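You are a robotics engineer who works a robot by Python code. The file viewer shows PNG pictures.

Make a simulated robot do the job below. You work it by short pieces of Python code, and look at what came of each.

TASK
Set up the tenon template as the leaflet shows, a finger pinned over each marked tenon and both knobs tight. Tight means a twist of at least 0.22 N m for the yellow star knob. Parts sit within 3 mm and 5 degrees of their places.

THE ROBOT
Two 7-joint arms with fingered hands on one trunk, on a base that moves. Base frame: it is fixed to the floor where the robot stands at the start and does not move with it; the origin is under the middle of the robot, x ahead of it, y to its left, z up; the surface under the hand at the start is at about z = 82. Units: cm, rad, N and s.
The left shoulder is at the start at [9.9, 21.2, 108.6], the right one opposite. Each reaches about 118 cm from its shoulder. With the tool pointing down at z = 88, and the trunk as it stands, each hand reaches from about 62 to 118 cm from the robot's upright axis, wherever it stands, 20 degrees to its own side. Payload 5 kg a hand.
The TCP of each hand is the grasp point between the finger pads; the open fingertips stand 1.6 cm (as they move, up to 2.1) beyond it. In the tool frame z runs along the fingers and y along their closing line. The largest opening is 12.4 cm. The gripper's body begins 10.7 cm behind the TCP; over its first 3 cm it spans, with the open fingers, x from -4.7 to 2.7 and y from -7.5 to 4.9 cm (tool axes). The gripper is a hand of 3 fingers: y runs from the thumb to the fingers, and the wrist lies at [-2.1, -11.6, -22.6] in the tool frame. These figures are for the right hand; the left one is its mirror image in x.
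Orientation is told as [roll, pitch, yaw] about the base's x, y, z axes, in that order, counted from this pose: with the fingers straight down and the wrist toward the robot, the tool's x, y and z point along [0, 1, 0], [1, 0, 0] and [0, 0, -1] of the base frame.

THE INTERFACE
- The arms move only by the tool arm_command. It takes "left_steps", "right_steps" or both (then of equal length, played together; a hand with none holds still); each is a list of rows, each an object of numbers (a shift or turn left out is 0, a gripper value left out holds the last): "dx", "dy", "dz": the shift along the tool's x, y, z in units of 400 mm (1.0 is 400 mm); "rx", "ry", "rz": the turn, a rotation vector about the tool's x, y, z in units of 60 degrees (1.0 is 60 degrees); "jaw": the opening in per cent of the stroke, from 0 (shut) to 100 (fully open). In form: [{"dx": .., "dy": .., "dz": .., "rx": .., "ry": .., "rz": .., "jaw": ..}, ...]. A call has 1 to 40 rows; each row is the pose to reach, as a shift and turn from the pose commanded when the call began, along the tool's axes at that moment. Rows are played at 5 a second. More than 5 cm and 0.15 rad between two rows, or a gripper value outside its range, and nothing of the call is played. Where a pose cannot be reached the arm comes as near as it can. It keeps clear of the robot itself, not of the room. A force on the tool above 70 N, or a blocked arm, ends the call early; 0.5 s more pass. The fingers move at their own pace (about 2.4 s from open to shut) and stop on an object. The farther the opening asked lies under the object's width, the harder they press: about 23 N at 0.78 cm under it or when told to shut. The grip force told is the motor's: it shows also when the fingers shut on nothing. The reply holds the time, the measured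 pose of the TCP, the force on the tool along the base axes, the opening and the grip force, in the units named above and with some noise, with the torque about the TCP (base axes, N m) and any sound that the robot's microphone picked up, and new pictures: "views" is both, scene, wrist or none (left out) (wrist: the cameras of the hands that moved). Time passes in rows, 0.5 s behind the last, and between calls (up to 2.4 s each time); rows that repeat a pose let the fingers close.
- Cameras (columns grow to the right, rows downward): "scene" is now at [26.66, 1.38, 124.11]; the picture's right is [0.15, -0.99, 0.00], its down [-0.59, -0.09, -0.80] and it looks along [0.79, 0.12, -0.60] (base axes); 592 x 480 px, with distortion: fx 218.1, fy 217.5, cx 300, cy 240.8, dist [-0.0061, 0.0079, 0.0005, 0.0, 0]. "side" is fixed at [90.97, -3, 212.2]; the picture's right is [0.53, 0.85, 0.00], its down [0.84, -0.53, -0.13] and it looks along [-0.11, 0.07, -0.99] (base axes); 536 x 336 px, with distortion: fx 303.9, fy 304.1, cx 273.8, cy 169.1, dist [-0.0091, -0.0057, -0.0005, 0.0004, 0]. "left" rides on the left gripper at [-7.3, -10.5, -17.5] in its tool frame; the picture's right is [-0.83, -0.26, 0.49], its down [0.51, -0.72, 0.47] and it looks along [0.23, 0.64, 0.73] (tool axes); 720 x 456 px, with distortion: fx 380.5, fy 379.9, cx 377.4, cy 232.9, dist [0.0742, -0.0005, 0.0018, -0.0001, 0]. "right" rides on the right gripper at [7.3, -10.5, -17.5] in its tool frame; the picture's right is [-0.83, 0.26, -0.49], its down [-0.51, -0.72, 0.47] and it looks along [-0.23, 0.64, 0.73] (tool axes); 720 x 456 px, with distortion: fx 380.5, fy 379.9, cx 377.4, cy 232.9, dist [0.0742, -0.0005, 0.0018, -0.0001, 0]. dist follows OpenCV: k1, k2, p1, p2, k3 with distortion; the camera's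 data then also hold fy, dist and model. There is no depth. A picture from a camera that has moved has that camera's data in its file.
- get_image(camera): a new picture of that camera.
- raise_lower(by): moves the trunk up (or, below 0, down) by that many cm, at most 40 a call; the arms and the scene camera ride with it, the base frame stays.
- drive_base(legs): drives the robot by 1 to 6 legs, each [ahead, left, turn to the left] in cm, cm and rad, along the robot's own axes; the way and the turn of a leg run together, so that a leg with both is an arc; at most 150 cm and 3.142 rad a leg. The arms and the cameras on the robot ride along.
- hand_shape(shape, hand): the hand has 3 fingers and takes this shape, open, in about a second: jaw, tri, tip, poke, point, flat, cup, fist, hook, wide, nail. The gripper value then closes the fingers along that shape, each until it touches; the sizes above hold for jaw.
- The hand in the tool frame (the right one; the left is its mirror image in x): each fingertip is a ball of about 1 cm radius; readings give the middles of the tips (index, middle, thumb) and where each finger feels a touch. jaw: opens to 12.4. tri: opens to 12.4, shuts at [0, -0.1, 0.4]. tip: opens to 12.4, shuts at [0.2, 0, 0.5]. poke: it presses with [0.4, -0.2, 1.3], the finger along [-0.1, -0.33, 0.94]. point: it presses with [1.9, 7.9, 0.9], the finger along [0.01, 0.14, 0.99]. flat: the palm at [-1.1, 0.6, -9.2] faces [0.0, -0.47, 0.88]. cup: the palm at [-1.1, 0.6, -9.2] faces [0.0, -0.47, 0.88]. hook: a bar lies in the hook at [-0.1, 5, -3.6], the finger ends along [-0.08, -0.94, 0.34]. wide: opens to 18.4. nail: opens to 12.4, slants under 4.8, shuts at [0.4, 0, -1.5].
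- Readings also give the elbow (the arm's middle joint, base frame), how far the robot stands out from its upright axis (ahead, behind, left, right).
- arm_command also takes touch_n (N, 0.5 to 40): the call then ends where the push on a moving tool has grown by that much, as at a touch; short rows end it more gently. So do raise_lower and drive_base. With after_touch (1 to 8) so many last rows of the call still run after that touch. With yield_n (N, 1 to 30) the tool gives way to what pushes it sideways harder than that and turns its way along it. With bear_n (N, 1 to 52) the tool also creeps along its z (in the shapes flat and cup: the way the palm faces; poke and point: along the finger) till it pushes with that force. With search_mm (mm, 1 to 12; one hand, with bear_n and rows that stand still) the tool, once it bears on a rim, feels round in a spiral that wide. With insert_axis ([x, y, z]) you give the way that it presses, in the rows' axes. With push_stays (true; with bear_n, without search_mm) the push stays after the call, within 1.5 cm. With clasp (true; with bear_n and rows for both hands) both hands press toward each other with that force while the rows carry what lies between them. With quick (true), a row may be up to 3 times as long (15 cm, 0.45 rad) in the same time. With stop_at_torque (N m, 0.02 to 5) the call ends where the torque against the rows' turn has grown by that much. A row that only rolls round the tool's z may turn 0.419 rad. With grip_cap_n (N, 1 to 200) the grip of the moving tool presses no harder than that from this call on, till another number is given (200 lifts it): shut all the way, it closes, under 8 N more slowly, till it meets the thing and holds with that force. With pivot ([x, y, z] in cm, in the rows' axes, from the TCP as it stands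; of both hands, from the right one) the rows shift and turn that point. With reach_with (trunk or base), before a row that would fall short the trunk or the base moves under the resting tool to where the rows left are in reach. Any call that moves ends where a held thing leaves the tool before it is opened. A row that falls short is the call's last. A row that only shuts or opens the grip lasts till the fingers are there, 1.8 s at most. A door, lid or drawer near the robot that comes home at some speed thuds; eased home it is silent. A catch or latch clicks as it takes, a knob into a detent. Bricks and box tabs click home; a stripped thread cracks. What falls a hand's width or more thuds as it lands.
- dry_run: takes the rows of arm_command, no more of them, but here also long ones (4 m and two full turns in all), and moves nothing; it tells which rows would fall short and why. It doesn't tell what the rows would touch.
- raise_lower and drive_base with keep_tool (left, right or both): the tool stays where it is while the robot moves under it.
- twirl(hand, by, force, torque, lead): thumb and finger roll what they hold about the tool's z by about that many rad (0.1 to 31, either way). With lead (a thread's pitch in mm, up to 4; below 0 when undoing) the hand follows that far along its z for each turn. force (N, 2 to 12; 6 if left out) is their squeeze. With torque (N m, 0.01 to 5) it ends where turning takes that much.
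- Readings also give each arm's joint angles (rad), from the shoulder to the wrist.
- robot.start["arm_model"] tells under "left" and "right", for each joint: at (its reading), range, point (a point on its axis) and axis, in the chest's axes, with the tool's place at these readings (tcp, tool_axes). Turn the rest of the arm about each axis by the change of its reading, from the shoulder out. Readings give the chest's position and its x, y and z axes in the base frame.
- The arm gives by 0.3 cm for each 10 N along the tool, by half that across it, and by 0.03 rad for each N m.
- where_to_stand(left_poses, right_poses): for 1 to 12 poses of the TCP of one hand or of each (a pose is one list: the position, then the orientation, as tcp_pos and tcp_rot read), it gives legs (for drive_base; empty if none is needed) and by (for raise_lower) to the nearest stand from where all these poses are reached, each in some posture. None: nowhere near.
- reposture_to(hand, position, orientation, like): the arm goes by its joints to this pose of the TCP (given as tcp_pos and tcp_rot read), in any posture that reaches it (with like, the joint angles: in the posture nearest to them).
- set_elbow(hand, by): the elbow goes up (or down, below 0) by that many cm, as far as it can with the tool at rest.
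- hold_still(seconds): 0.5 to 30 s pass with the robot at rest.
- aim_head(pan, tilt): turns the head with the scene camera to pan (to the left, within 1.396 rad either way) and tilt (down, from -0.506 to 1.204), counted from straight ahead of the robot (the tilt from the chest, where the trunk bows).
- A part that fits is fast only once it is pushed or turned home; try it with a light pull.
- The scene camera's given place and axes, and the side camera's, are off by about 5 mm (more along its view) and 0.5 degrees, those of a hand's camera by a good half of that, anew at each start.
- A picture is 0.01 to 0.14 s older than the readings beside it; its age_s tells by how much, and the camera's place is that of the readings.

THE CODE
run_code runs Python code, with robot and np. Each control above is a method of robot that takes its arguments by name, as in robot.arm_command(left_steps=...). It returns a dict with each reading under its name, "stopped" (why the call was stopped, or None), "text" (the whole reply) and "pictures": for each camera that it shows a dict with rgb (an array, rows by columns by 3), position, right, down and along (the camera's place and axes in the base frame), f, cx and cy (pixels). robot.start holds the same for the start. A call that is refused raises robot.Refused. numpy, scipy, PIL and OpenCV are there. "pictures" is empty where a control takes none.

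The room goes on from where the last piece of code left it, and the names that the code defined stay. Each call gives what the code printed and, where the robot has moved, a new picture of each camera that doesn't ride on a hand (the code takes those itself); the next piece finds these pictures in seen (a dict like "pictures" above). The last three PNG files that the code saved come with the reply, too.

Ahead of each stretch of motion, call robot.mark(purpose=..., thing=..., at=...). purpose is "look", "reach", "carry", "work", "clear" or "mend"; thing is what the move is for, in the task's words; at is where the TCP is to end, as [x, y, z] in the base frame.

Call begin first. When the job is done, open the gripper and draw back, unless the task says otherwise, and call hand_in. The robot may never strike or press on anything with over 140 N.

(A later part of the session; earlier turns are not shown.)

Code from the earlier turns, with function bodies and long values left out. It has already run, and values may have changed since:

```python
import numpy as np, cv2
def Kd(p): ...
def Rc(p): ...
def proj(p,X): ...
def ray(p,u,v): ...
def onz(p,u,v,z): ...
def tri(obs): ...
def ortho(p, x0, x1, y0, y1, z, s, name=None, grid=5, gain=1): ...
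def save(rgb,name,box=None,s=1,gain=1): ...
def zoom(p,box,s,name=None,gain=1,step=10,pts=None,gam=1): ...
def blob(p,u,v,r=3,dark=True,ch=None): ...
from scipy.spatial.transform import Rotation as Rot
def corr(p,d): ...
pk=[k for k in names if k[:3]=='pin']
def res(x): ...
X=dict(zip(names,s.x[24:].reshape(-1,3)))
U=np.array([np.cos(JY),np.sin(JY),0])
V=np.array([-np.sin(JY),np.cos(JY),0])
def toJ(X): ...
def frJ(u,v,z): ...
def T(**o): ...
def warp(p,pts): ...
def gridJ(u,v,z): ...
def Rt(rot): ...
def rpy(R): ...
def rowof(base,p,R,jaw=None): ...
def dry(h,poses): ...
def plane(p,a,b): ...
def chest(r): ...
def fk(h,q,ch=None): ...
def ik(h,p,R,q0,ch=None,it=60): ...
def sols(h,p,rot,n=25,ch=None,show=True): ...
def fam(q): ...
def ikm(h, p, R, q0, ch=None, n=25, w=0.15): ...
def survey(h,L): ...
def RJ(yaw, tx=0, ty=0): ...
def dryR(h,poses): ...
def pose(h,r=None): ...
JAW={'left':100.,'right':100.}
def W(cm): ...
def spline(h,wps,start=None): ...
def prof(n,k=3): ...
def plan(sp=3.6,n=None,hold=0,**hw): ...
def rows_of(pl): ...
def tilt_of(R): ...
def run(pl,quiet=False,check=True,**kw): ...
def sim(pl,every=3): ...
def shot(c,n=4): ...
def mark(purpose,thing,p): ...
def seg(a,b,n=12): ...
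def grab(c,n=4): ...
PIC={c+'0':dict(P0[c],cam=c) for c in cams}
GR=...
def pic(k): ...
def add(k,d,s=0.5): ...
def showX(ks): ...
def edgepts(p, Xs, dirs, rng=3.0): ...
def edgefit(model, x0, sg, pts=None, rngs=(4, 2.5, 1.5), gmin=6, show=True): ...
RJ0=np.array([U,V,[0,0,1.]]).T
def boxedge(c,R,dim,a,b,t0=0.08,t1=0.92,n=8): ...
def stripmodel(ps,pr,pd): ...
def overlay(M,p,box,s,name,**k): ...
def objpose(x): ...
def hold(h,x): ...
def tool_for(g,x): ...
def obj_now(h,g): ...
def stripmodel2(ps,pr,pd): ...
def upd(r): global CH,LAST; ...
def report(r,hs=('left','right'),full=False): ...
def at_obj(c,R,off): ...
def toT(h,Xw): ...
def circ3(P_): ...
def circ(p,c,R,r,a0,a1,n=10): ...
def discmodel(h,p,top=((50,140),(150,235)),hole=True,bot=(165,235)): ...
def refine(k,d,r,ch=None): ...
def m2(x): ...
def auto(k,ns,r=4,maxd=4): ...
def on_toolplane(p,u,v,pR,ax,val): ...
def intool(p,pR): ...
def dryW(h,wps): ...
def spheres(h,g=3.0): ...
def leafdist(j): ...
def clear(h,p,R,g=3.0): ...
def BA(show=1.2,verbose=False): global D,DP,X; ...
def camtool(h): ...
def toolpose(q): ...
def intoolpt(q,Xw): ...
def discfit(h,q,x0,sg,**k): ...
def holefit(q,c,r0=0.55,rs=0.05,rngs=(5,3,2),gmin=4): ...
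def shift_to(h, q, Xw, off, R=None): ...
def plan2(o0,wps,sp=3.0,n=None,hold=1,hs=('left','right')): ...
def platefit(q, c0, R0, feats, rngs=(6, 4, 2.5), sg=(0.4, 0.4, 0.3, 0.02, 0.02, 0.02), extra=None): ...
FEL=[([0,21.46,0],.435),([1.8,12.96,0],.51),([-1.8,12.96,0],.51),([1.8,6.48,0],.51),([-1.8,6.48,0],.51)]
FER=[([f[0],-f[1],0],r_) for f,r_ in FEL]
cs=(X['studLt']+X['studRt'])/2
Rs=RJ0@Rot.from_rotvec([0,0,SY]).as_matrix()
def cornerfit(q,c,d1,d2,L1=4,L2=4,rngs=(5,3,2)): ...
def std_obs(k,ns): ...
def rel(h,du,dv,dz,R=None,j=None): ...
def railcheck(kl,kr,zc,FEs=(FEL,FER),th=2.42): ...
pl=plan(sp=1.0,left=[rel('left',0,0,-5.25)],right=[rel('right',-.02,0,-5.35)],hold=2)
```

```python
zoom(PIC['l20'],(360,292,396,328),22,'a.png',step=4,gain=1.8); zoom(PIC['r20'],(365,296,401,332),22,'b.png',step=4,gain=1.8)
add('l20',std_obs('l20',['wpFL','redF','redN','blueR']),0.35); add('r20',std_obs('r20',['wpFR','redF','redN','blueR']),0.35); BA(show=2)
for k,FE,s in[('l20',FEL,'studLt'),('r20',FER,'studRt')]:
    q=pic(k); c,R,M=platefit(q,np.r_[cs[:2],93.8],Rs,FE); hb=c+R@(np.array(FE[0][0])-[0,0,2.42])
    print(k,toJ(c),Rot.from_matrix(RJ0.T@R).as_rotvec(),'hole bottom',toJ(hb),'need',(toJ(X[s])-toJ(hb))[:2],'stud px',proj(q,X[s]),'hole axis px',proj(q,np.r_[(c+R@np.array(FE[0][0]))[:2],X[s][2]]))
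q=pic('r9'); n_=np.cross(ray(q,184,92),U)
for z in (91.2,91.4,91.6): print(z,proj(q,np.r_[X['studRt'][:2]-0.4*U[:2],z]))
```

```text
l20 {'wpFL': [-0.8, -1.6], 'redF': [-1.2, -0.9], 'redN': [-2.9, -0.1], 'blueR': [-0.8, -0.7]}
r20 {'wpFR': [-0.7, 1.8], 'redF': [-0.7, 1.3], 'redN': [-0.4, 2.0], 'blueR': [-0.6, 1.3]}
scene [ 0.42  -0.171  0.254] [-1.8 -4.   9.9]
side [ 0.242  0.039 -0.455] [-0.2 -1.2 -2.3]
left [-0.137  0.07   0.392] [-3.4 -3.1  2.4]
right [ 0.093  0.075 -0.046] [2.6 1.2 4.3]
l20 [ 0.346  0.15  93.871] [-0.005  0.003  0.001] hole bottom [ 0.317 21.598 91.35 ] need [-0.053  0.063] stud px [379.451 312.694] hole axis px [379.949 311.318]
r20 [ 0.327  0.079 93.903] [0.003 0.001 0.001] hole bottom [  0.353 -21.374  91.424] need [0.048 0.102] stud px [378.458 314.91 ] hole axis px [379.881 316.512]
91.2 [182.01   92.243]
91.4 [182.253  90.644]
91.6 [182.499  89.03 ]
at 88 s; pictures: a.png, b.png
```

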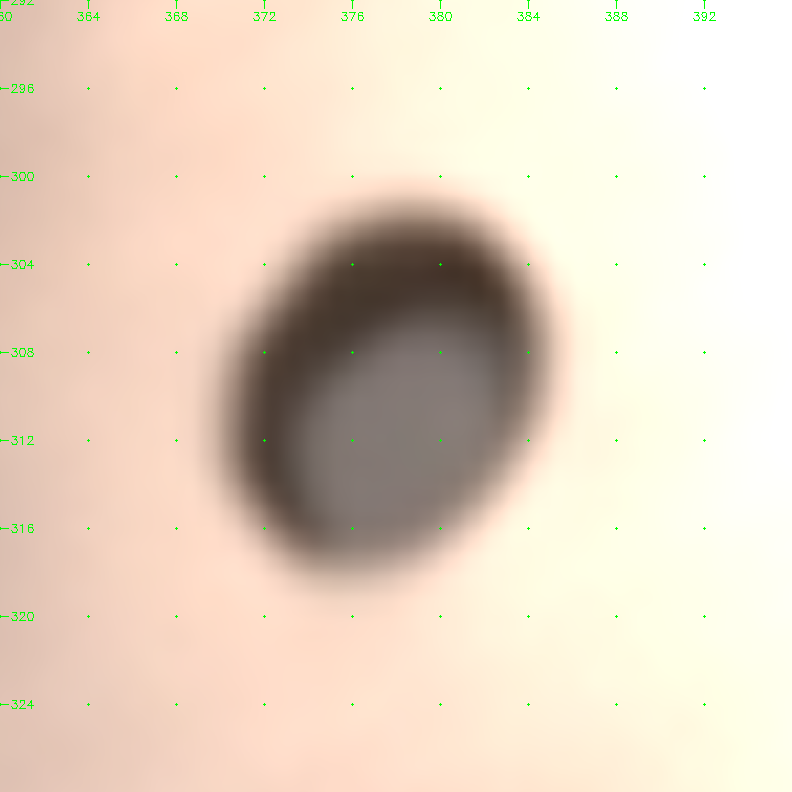

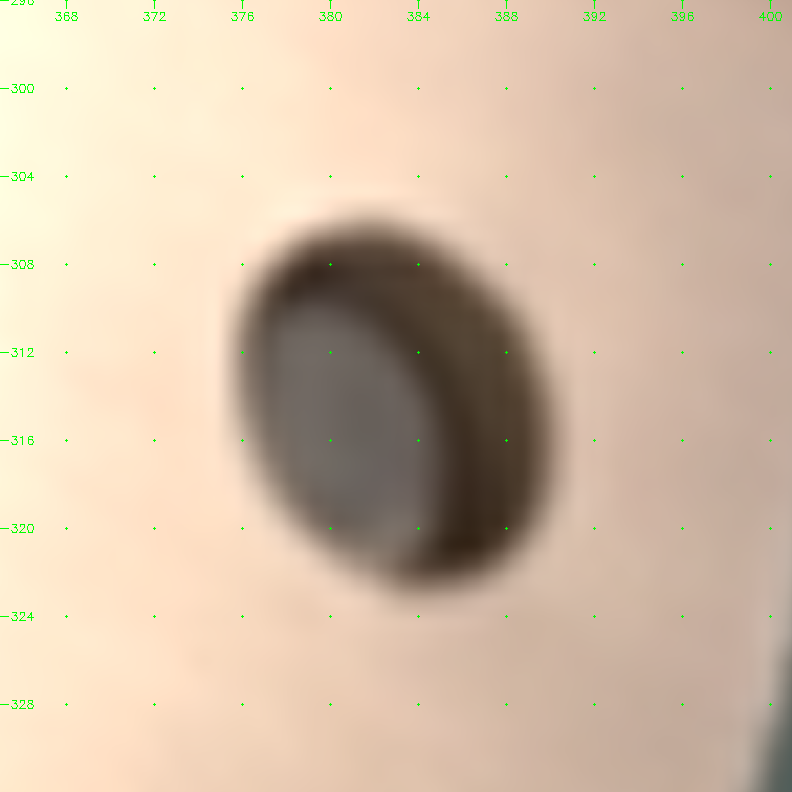

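```python
pl=plan(n=10,left=[rel('left',-.04,.08,.0),rel('left',-.04,.08,-.6),rel('left',-.04,.08,-5.0)],right=[rel('right',.03,.08,-0.03),rel('right',.03,.08,-.65),rel('right',.03,.08,-5.07)],hold=2)
pl['left']=[rel('left',-.04,.08,.05,j=0.)]*2+pl['left']; pl['right']=[rel('right',.03,.08,0,j=0.)]*2+pl['right']
r=run(pl,touch_n=10)
```

```text
left J [ 0.14 21.94 88.63] yaw,tx,ty [0.004 0.    0.   ] F [0.15, 0.43, -1.69] T [0.02, -0.03, 0.07] gap 5.01 grip 23.0
   q [1.82, 1.22, -1.068, 2.155, 0.986, -1.429, 1.035] elbJ [-36.  60. 103.] tips [[-0.89, 3.36, 0.52], [1.58, 3.44, 0.49], [0.09, -3.77, 0.37]] touch [[-0.87, 2.82, 0.6], [1.46, 2.72, 0.46], [-0.04, -2.99, 0.22]]
right J [  0.49 -21.32  88.48] yaw,tx,ty [ 0.001 -0.005  0.003] F [0.05, -0.01, 1.6] T [-0.01, -0.03, -0.02] gap 4.88 grip 23.5
   q [2.117, 0.805, -1.417, 1.998, 0.988, -1.349, 1.079] elbJ [-36. -60. 106.] tips [[0.87, 3.17, 0.5], [-1.61, 3.34, 0.42], [-0.01, -3.96, 0.39]] touch [[0.91, 2.67, 0.52], [-1.56, 2.62, 0.44], [-0.03, -3.21, 0.31]]
t 91.3
at 91 s; pictures: scene, side
```

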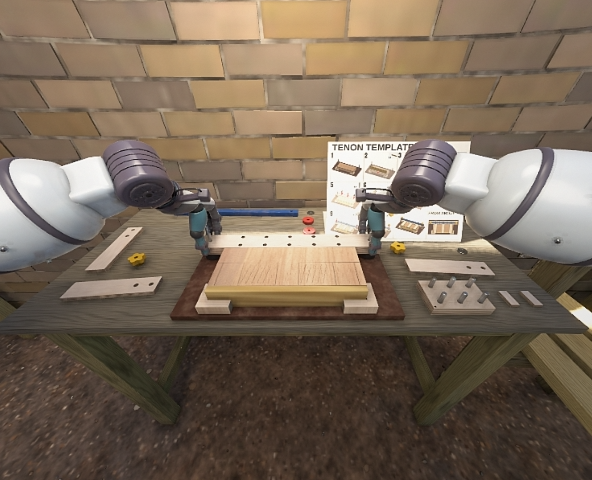

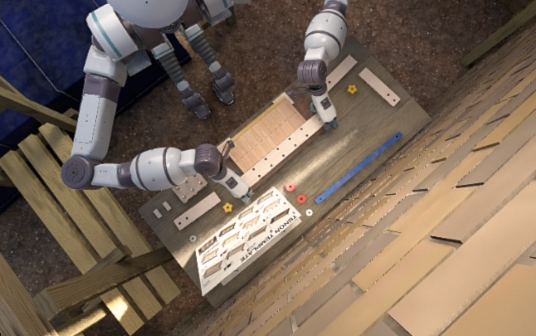

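```python
mark('clear','rail',pose('right')[0]+[0,0,8])
run({'left':[rel('left',0,0,0,j=W(6.8))],'right':[rel('right',0,0,0,j=W(6.8))]},quiet=True)
PIC['l21']=grab('left'); PIC['r21']=grab('right')
RP=RJ(0.6)
mark('reach','pin',X['pinF1'])
pl=plan(sp=3.2,left=[rel('left',0,0,4),rel('left',0,0,8),(frJ(1,30,99),RJ(-.5)),(frJ(2,42,99),RJ(-1.1))],right=[rel('right',0,0,4),rel('right',0,0,8),(frJ(-5,-26,98.5),RJ(.25)),(frJ(-12.1,-33.5,96),RP)],hold=0)
r=run(pl)
r=upd(robot.hand_shape(shape='tip',hand='right')); JAW['right']=100.; report(r,['right'])
PIC['l22']=grab('left'); PIC['r22']=grab('right')
zoom(PIC['l22'],(0,0,720,456),2.0,'a.png',step=20); zoom(PIC['r22'],(0,0,720,456),2.0,'b.png',step=20,gain=1.2)
```

```text
left J [ 2.07 41.92 99.02] yaw,tx,ty [-1.105 -0.     0.008] F [0.6, -0.3, -0.1] T [0.0, -0.02, 0.03] gap 6.78 grip 0.0
   q [1.897, 1.367, -0.92, 1.578, 1.946, -1.44, -0.733] elbJ [-42.  63. 107.] tips [[-0.82, 4.34, 0.46], [1.51, 4.47, 0.5], [0.05, -4.45, 0.37]] touch None
right J [-12.04 -33.31  95.7 ] yaw,tx,ty [ 0.602  0.005 -0.002] F [-0.4, 0.5, 0.5] T [-0.01, 0.01, 0.0] gap 6.77 grip 0.2
   q [2.136, 1.216, -1.258, 2.121, 1.574, -1.162, 0.175] elbJ [-54. -69. 108.] tips [[0.77, 4.37, 0.4], [-1.6, 4.41, 0.46], [-0.01, -4.54, 0.45]] touch None
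t 97.0
right J [-12.04 -33.3   95.69] yaw,tx,ty [ 0.602  0.005 -0.002] F [-0.4, 0.4, -0.4] T [0.0, 0.0, -0.03] gap 11.47 grip 0.1
   q [2.136, 1.216, -1.258, 2.121, 1.574, -1.162, 0.176] elbJ [-53. -69. 108.] tips [[0.19, 6.99, 0.31], [-1.31, -0.5, -5.11], [0.13, -7.19, 0.24]] touch None
t 97.9
at 100 s; pictures: scene, side, a.png, b.png
```

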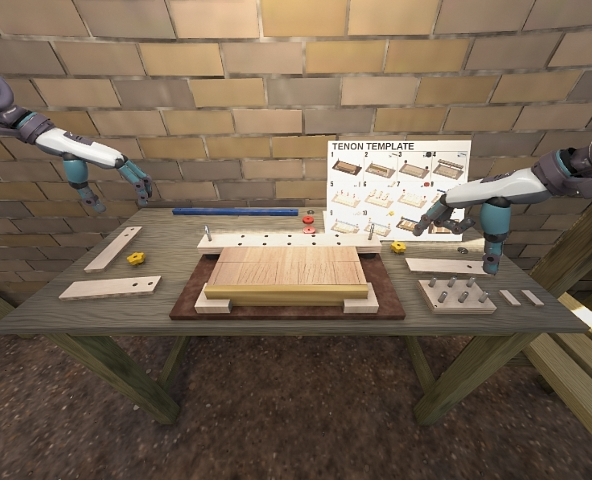

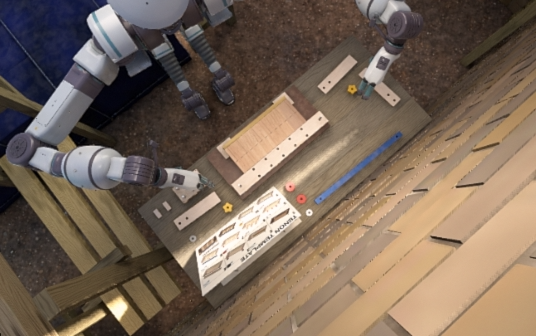

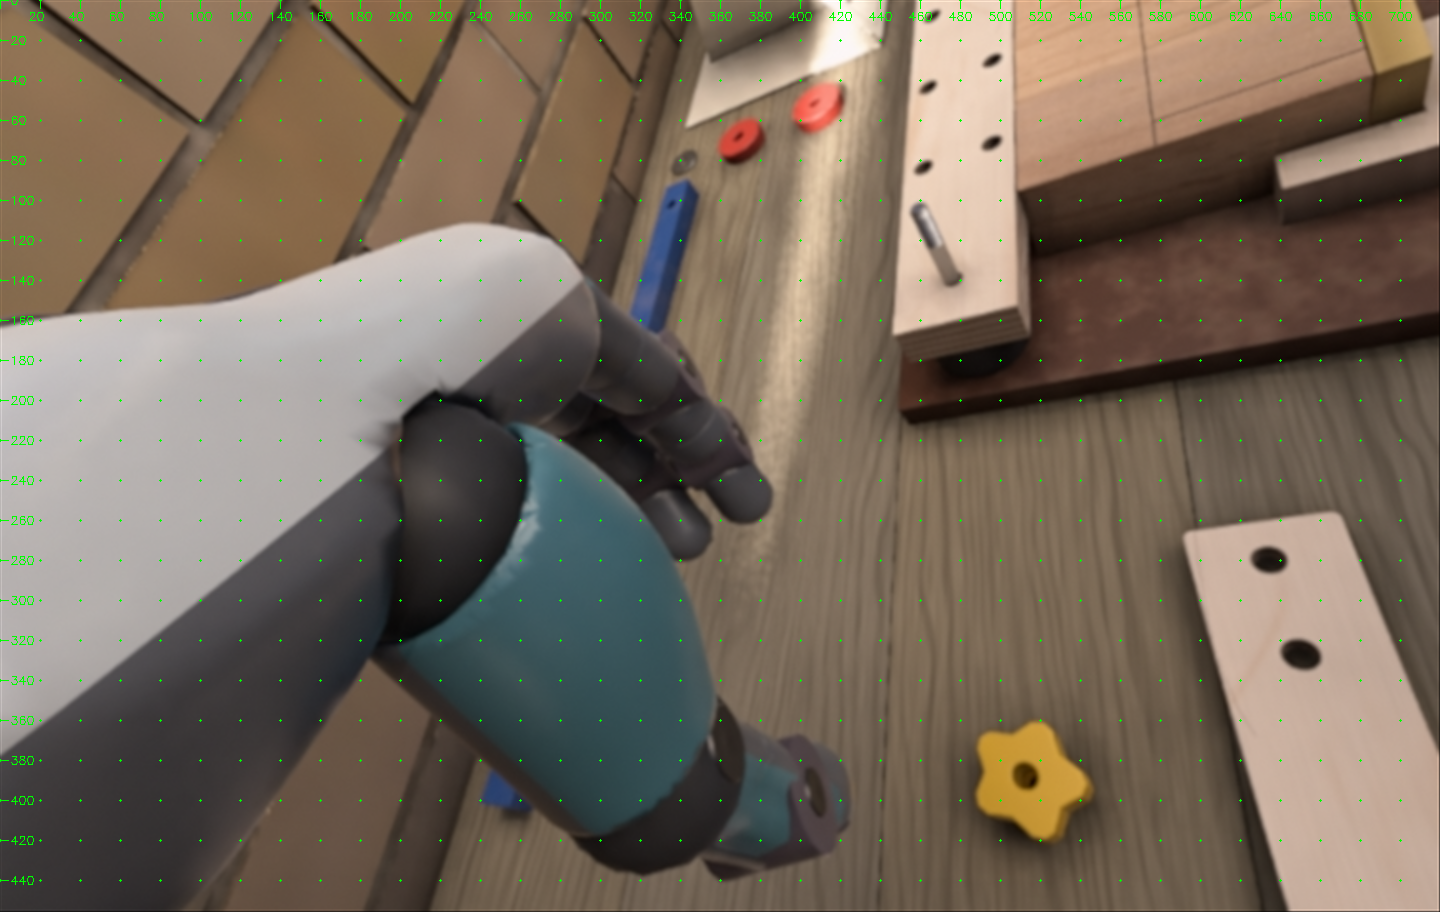

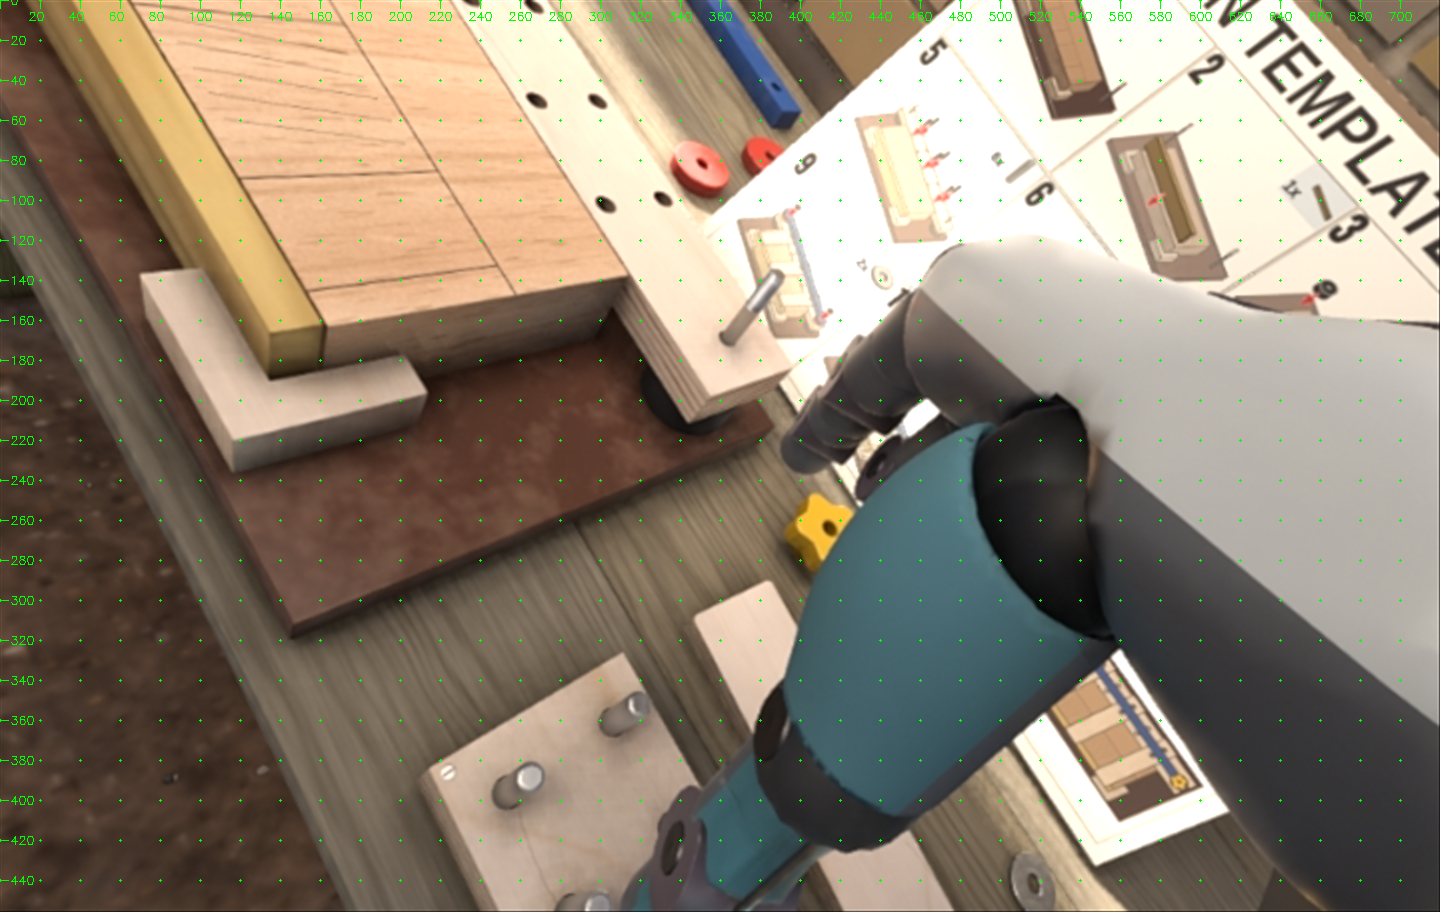

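```python
PIC['s22']=grab('scene',6)
cs=(X['studLt']+X['studRt'])/2; a=X['studLt']-X['studRt']; SY=np.arctan2(-(a@U),a@V); Rs=RJ0@Rot.from_rotvec([0,0,SY]).as_matrix()
hk=[]
for i,vv in enumerate([12.97,6.48,0,-6.48,-12.97]):
    for nf,uu in(('n',-1.8),('f',1.8)):
        k='h%d%s'%(i+1,nf); X[k]=np.r_[cs[:2],88.84]+Rs@np.array([uu,vv,0]); hk.append(k)
GR.append(hk)
def holeobs(k,ns,r0=.51,**kw):
    q=pic(k); o={}
    for n_ in ns:
        uv=proj(q,X[n_])
        if not(10<uv[0]<q['rgb'].shape[1]-10 and 10<uv[1]<q['rgb'].shape[0]-10): continue
        if q['cam'] in('left','right'): o[n_]=tuple(proj(q,holefit(q,X[n_],r0,0.02,**kw)[0]))
        else: o[n_]=blob(q,*uv,r=2.6)
    print(k,{n_:np.round(np.array(uv)-proj(q,X[n_]),1).tolist() for n_,uv in o.items()})
    return o
add('l21',holeobs('l21',['h1n','h1f','h2n','h2f']),.3); add('r21',holeobs('r21',['h5n','h5f','h4n','h4f']),.3)
add('l21',std_obs('l21',['redN']),.8); add('r21',std_obs('r21',['redN','redF','blueR']),.4)
add('l22',holeobs('l22',['h1n','h1f','h2n','h2f']),.3); add('r22',holeobs('r22',['h5n','h5f','h4n','h4f']),.3)
add('s22',holeobs('s22',hk),.3); add('s22',auto('s22',['knobL','knobR','redN','redF','fA1','fA2','fC1','fC2'],r=3),.3)
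add('l22',holeobs('l22',['fA1','fA2'],.55),.3); add('l22',auto('l22',['redN','redF','blueR'],r=4),.5); add('l22',{'knobL':(512.6,387.8),'studLt':(459.5,103.8)},.6)
add('r22',auto('r22',['redN','blueR'],r=4),.5); add('r22',{'knobR':(414.5,263.5),'washR':(516.6,441.7),'stopRi':(135,189.7),'blockFL':(311.6,326),'baseFR':(386.5,211.5),'studRt':(387.7,137.8)},.6)
BA()
showX(hk+['studLt','studRt','knobL','fA1','fA2','washR'])
q=pic('r22'); print('marks R',toJ(onz(q,219,85.7,88.84)),toJ(onz(q,249,133,88.84)))
q=pic('l22'); print('marks L',toJ(onz(q,575,56,88.84)),toJ(onz(q,571,7,88.84)))
zoom(PIC['r22'],(220,320,350,456),8,'a.png',gain=1.3,pts=proj(pic('r22'),np.array([X[k] for k in pk])))
```

```text
l21 {'h1n': [1.5, 0.5], 'h1f': [1.3, 0.5], 'h2n': [1.5, 0.4], 'h2f': [1.3, 0.5]}
r21 {'h5n': [-4.2, -0.1], 'h5f': [-3.5, -0.1], 'h4n': [-5.4, -0.7], 'h4f': [-4.3, -0.6]}
l21 {}
r21 {'redN': [-1.6, -0.0], 'redF': [-1.4, -0.4]}
l22 {'h1n': [-1.2, -0.5], 'h1f': [-1.0, -0.5], 'h2n': [-1.1, -0.4], 'h2f': [-0.9, -0.4]}
r22 {'h5n': [-0.5, -0.9], 'h5f': [-0.5, -0.8], 'h4n': [-0.5, -0.8], 'h4f': [-0.4, -0.8]}
s22 {'h1n': [-0.4, 0.1], 'h1f': [-0.5, 0.2], 'h2n': [-0.4, 0.2], 'h2f': [-0.1, 0.2], 'h3n': [-0.2, 0.3], 'h3f': [-0.4, 0.2], 'h4n': [-0.2, 0.2], 'h4f': [-0.2, -0.3], 'h5n': [-0.1, 0.2], 'h5f': [-0.1, 0.2]}
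l22 {'fA1': [-4.1, -3.0], 'fA2': [-5.1, -4.2]}
scene [ 0.474 -0.185  0.297] [-2.2 -3.9 10.3]
side [ 0.149  0.004 -0.386] [-0.5 -1.  -1.7]
left [-0.089  0.077  0.339] [-3.1 -3.   2.6]
right [ 0.151  0.124 -0.053] [2.6 0.8 4.7]
r22 rms 0.36 [-0.02  0.04 -0.03] [-0.3 -0.7  0.1] [('baseFR', [0.5, 1.3])]
right0 rms 0.32 [-0.04 -0.01  0.01] [ 0.1 -0.7  0.1] [('stripNb', [-1.1, 0.6])]
h1n [-1.58 13.16 88.82]
h1f [ 2.01 13.17 88.82]
h2n [-1.56  6.68 88.83]
h2f [ 2.04  6.68 88.82]
h3n [-1.57  0.18 88.82]
h3f [ 2.03  0.25 88.82]
h4n [-1.49 -6.27 88.82]
h4f [ 2.11 -6.27 88.83]
h5n [ -1.48 -12.77  88.83]
h5f [  2.11 -12.76  88.82]
studLt [ 0.22 21.58 93.52]
studRt [  0.34 -21.3   93.51]
knobL [-1.45 43.09 84.52]
fA1 [-10.18  34.51  83.24]
fA2 [-10.52  38.11  83.24]
washR [  3.58 -50.93  82.24]
marks R [ -8.526 -10.336  88.84 ] [ -8.513 -15.344  88.84 ]
marks L [-8.547 14.916 88.84 ] [-8.676  7.984 88.84 ]
at 103 s; pictures: a.png
```

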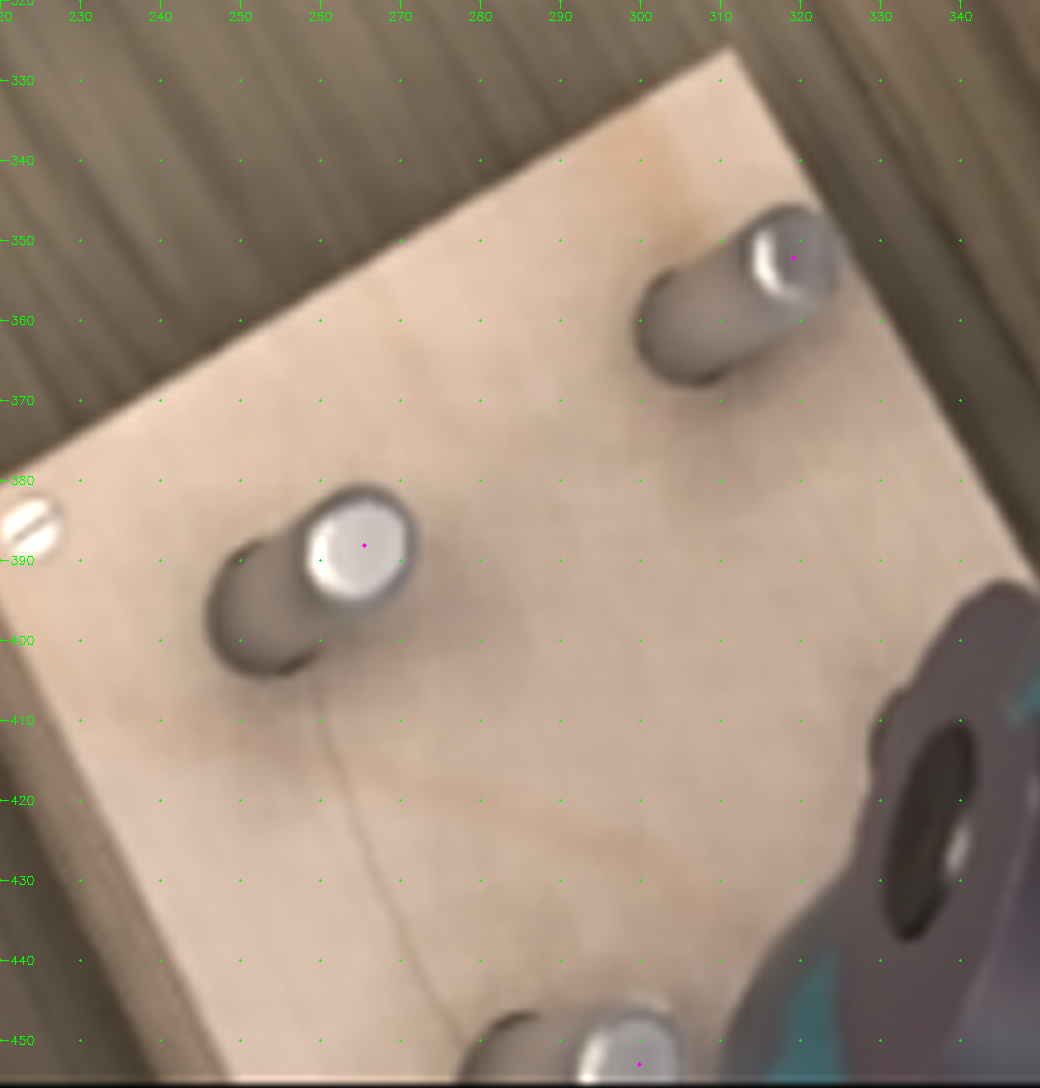

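```python
RP=RJ(0.6,0,-0.35); print(RP.T@np.array([0,0,-1.]))
PINCH=np.array([0.16,0,0.45])
def pinpose(top,depth=0.55): return at_obj(np.array(top)-[0,0,depth],RP,PINCH)
g=pinpose(X['pinN1'])
pl=plan(sp=1.6,right=[(g+[0,0,4],RP,W(2.6)),(g,RP,W(2.3))],hold=1)
print(len(pl['right']))
print(dryW('right',[(g,RP),(g+[0,0,10],RP),(pinpose(X['h1f']+[0,0,7]),RP),(pinpose(X['h1f']+[0,0,2.6]),RP)]))
mark('reach','pin',g)
# the fingers need about 2 s to narrow: all of that happens above the pins
for i in range(len(pl['right'])): p_,R_,j_=pl['right'][i]; pl['right'][i]=(p_,R_,min(j_,W(2.6)))
r=run(pl,touch_n=6)
PIC['r23']=grab('right'); zoom(PIC['r23'],(260,200,480,420),5,'a.png',gain=1.3)
```

```text
[0.343 0.    0.939]
14
('every row is in reach', [2.21, 0.12, -1.47, 1.71, 0.9, -1.45, 0.73], 0.0, [-20.0, -32.0, 109.0], [-11.0, 11.0, 113.0])
right J [-16.45 -33.53  86.96] yaw,tx,ty [ 0.598  0.002 -0.352] F [-0.4, -0.6, 0.4] T [0.0, -0.02, 0.0] gap 2.34 grip 0.1
   q [2.028, 1.283, -1.363, 2.407, 1.019, -1.15, 0.36] elbJ [-57. -70. 106.] tips [[0.2, 2.15, 0.5], [-1.3, -0.38, -5.68], [-0.04, -2.2, 0.3]] touch None
t 109.9
at 110 s; pictures: scene, side, a.png
```

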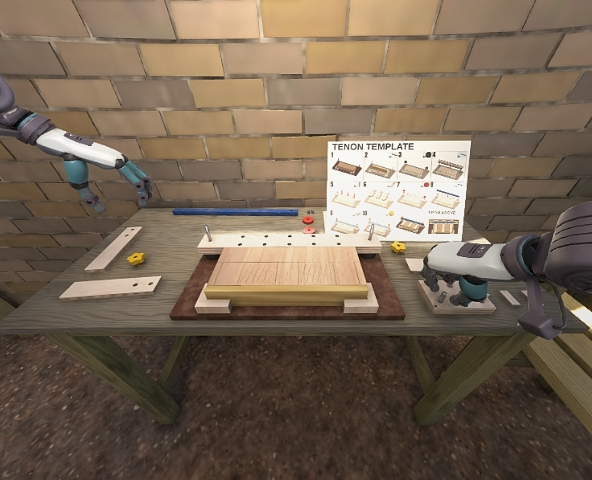

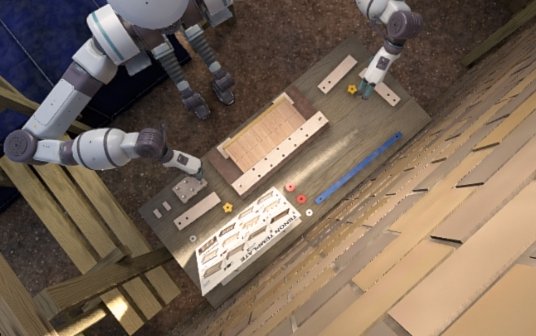

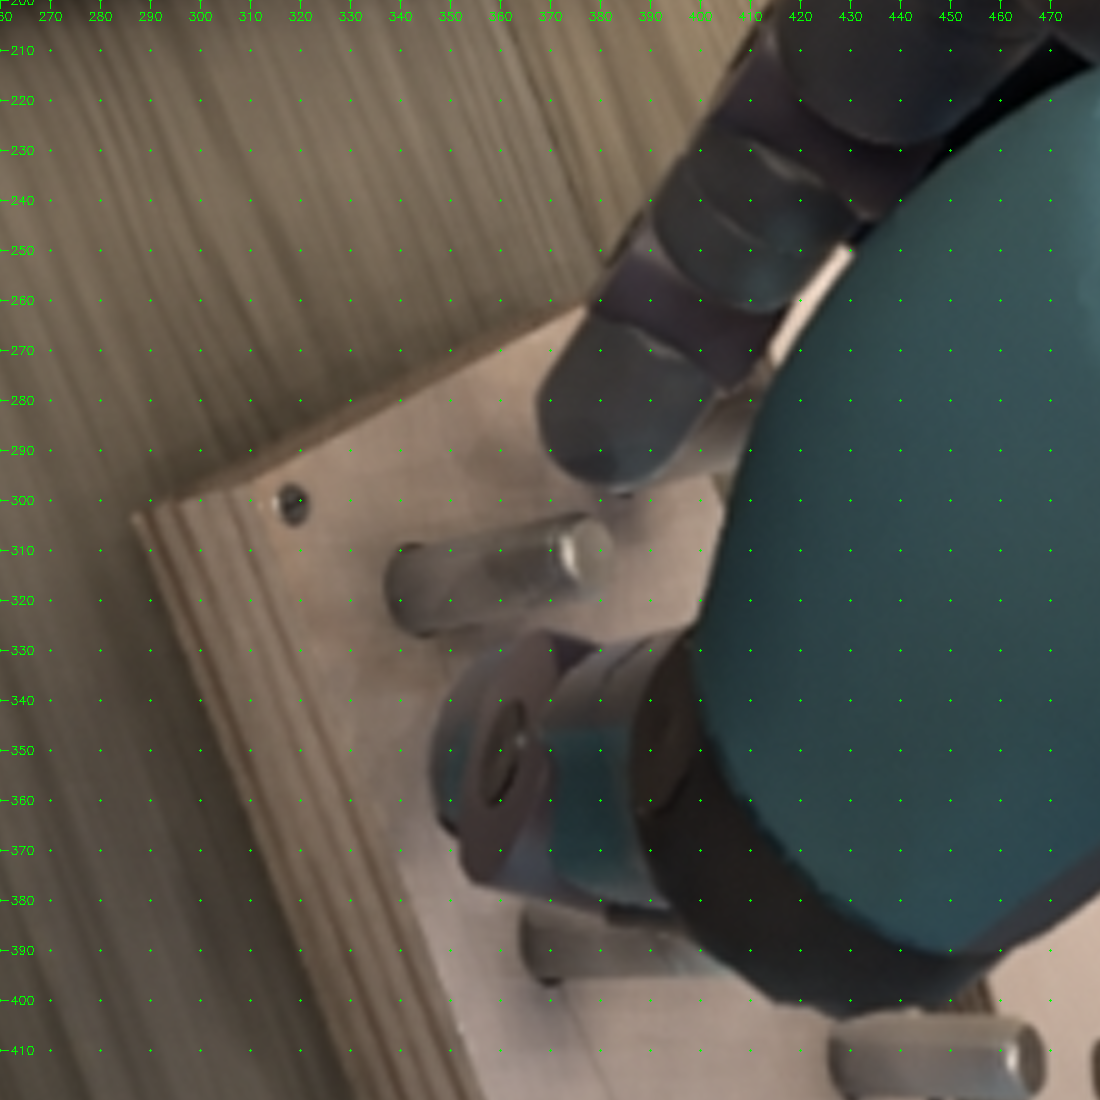

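```python
q=pic('r23'); showX(['pinN1','blockFL'])
t=onz(q,377.5,310.5,X['pinN1'][2]); b=onz(q,343.7,317.8,X['blockFL'][2])
print(toJ(t),toJ(b),intoolpt(q,t),intoolpt(q,t-[0,0,.55]),intoolpt(q,b))
c=camtool('right')
print('index ball px by reading',proj(c,np.array([0.2,2.15,0.5])),'thumb',proj(c,np.array([0.05,-2.2,0.3])))
zoom(PIC['r23'],(325,260,415,350),11,'a.png',gain=1.6,step=5)
```

```text
pinN1 [-16.38 -33.41  87.  ]
blockFL [-10.2  -31.31  84.31]
[-16.141 -33.448  87.002] [-16.204 -33.459  84.308] [0.095 0.126 0.149] [0.284 0.128 0.665] [1.045 0.076 2.669]
index ball px by reading [381.829 282.966] thumb [365.373 349.887]
at 110 s; pictures: a.png
```

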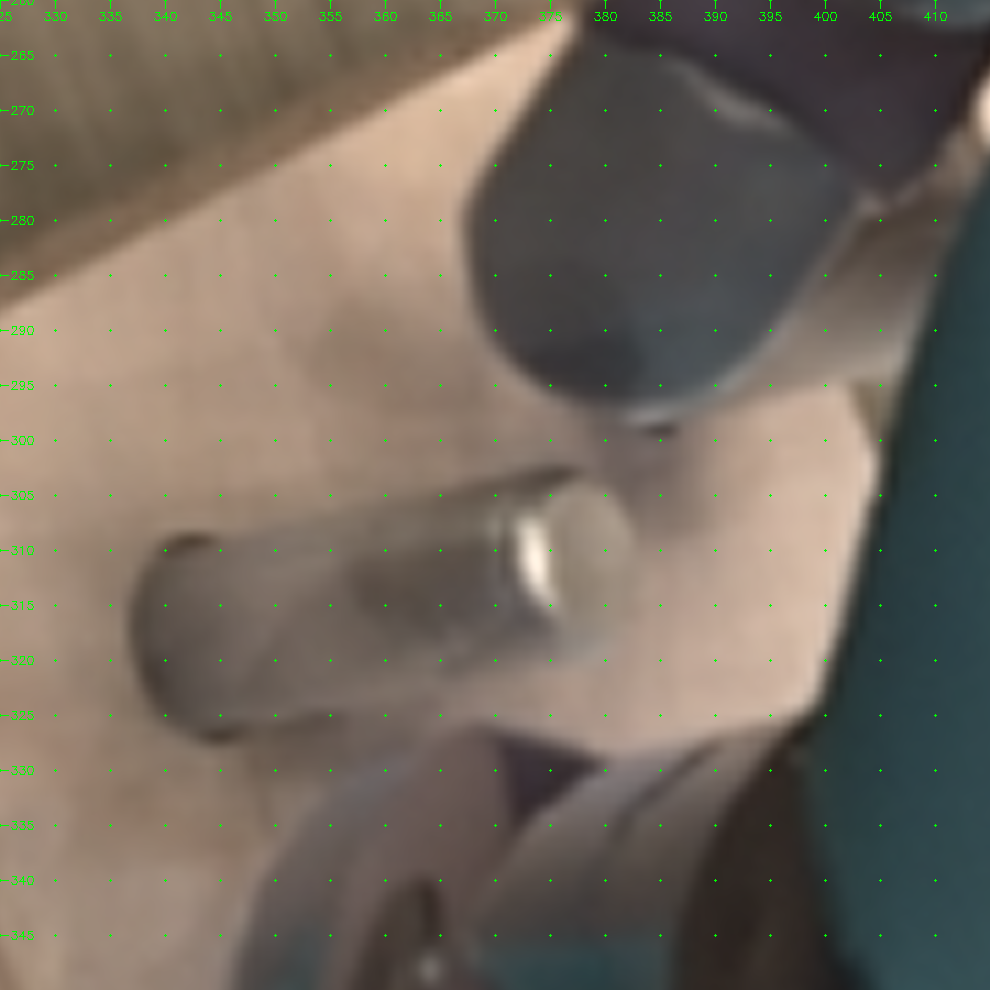

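```python
p_,R_=pose('right'); tg=p_+R_@np.array([0.1,0.05,0])+[0,0,-0.06]
r=run({'right':[(tg,R_,W(1.8)),(tg,R_,0.)]})
PIC['r24']=grab('right')
mark('carry','pin',pinpose(X['h1f']+[0,0,2.7]))
p_,R_=pose('right')
pl=plan(n=6,right=[rel('right',0,0,3.0)],hold=1)
r=run(pl,touch_n=15)
PIC['r25']=grab('right'); PIC['s25']=grab('scene')
zoom(PIC['r24'],(300,250,430,380),7,'a.png',gain=1.5); zoom(PIC['r25'],(300,250,430,380),7,'b.png',gain=1.5)
```

```text
right J [-16.42 -33.32  86.87] yaw,tx,ty [ 0.598  0.001 -0.352] F [0.3, 1.3, 0.2] T [0.03, -0.04, 0.02] gap 0.87 grip 23.0
   q [2.025, 1.281, -1.365, 2.407, 1.014, -1.148, 0.365] elbJ [-57. -70. 106.] tips [[0.41, 0.95, 0.33], [-1.3, -0.44, -6.34], [-0.08, -1.34, 0.22]] touch [[0.29, 0.4, 0.36], None, [-0.04, -0.61, 0.15]]
t 111.8
right J [-16.35 -33.46  89.83] yaw,tx,ty [ 0.598  0.002 -0.352] F [-0.6, 0.0, -0.2] T [0.0, 0.01, 0.02] gap 0.82 grip 23.3
   q [2.063, 1.276, -1.321, 2.405, 1.087, -1.192, 0.344] elbJ [-56. -70. 107.] tips [[0.41, 0.95, 0.33], [-1.31, -0.34, -7.02], [-0.13, -1.28, 0.29]] touch [[0.32, 0.35, 0.41], None, [0.02, -0.56, 0.32]]
t 113.6
at 114 s; pictures: scene, side, a.png, b.png
```

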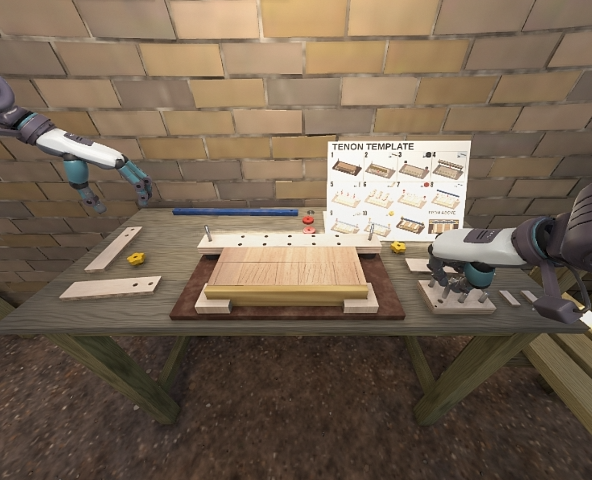

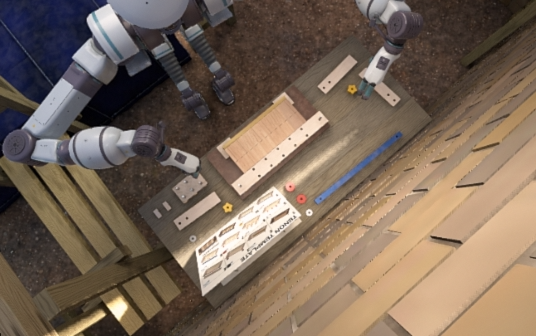

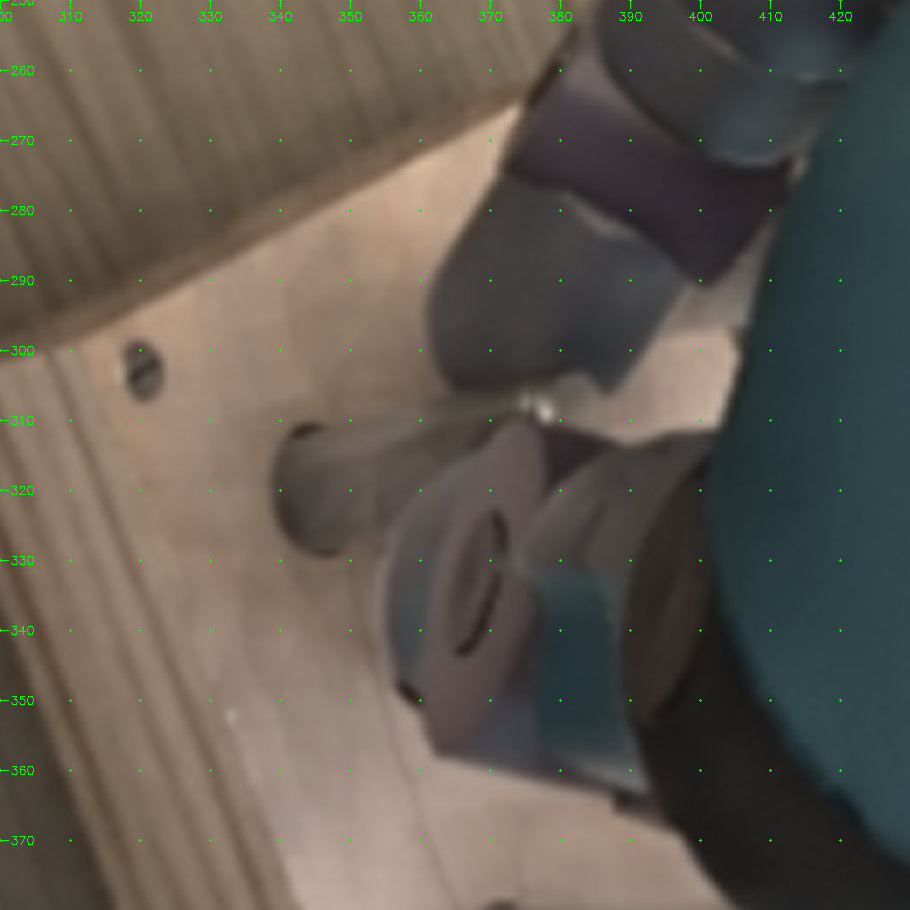

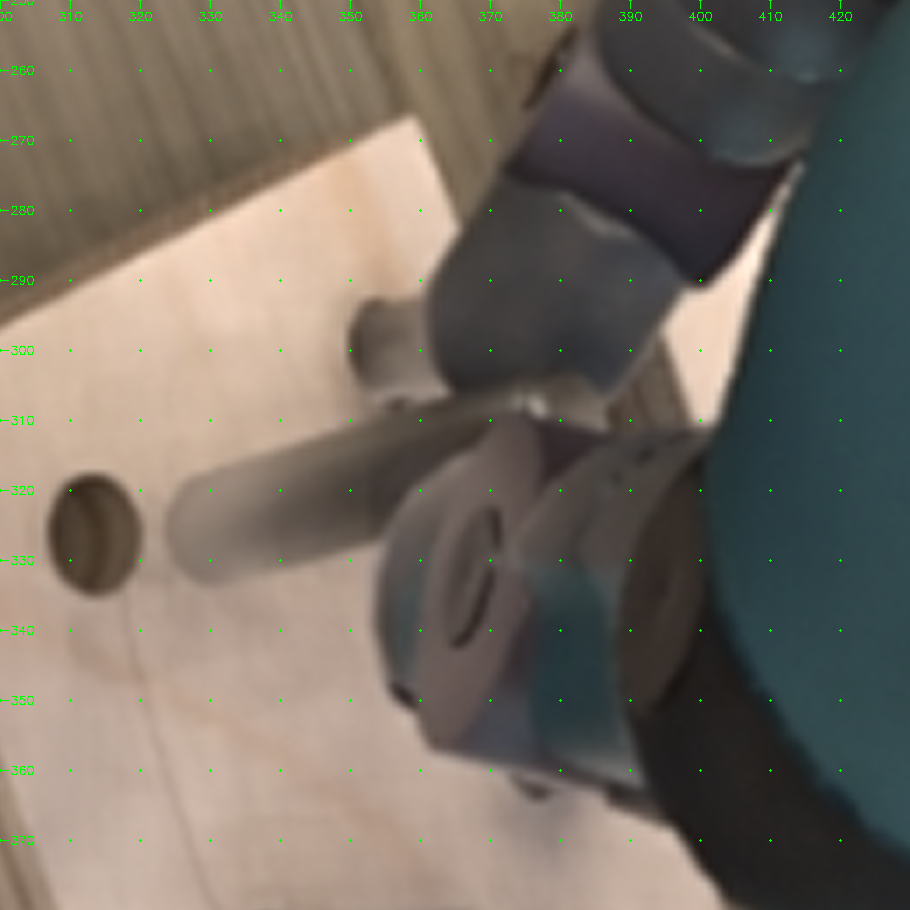

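```python
def cylmodel(c,A,Bm,r=0.5,t0=0.45,t1=0.93,cap=True,n=6):
    # silhouette of a pin from A to its lower end Bm as seen by c
    ax=(Bm-A)/np.linalg.norm(Bm-A); o=[]
    vdir=(A+Bm)/2-c['position']; s=np.cross(ax,vdir); s/=np.linalg.norm(s); w=np.cross(ax,s)
    if w@vdir>0: w=-w
    t=np.linspace(t0,t1,n)[:,None]
    for sg in(1,-1): o.append((c,A+(Bm-A)*t+sg*r*s,np.tile(ax,(n,1))))
    if cap:
        R=np.array([s,w,ax]).T; o.append(circ(c,Bm-ax*0.11,R,r,np.radians(25),np.radians(155),8))
    return o
q=pic('r24'); hb=onz(q,345.3,320,X['blockFL'][2]); print('base in hand',intoolpt(q,hb),toJ(hb),toJ(toolpose(q)[0]))
q=pic('r25'); hb,r_=holefit(q,onz(q,313.5,326.3,X['blockFL'][2]),.55); print('hole',toJ(hb),r_,toJ(toolpose(q)[0]))
DN=RP.T@np.array([0,0,-1.])
def pinfit(q,A0,L,freeL=False,name=None):
    c=dict(camtool('right'),rgb=q['rgb'])
    def ends(x):
        A=A0+np.array([0,x[0],0]); d=Rot.from_rotvec([x[1],x[2],0]).as_matrix()@DN; return A,A+d*x[3]
    m=lambda x:cylmodel(c,*ends(x),t0=0.5)
    x=edgefit(m,[0,0,0,L],[.08,.05,.001 if freeL else .05,.5 if freeL else .02],gmin=3,rngs=(4,3,2))
    if name: overlay(m(x),c,(300,280,400,360),9,name,gain=1.5)
    return ends(x),x
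A0=np.array([0.16,-0.07,0.33])
(A,Bm),x=pinfit(pic('r25'),A0,3.6,True,'a.png'); print(A,Bm,x)
ph=X['h1f']+[0,0,1.2]-RP@Bm
pl=plan(sp=4,right=[(frJ(-15.5,-31,94.5),RP),(frJ(-10,-20,97.3),RP),(frJ(0,7,96.5),RP),(ph,RP)],hold=2)
print(len(pl['right']),toJ(ph))
r=run(pl)
PIC['r26']=grab('right'); PIC['s26']=grab('scene'); PIC['l26']=grab('left')
zoom(PIC['r26'],(0,0,520,456),2.4,'b.png',step=20,gain=1.1); zoom(PIC['l26'],(420,20,540,120),8,'c.png',gain=1.1)
```

```text
base in hand [ 0.95  -0.082  2.517] [-16.219 -33.427  84.308] [-16.13  -33.4    86.999]
hole [-16.356 -33.395  84.308] 0.5459939248881414 [-16.279 -33.363  89.958]
res [('ri', -0.23), ('ri', 0.21), ('ri', -0.02)]
[ 0.16  -0.022  0.33 ] [ 1.44  -0.275  3.828] [ 0.048  0.072 -0.     3.734]
20 [ 2.262 13.292 94.111]
right J [ 2.32 13.35 94.45] yaw,tx,ty [ 0.601 -0.001 -0.349] F [0.12, 0.25, -0.48] T [0.02, -0.01, -0.03] gap 0.72 grip 22.9
   q [2.243, 0.108, -1.445, 1.684, 0.937, -1.464, 0.712] elbJ [-20. -31. 111.] tips [[0.69, 1.01, 0.59], [-1.31, -0.34, -7.02], [0.49, -1.29, 0.32]] touch [[0.67, 0.34, 0.34], None, [0.52, -0.42, 0.47]]
t 117.7
at 118 s; pictures: scene, side, a.png, b.png, c.png
```

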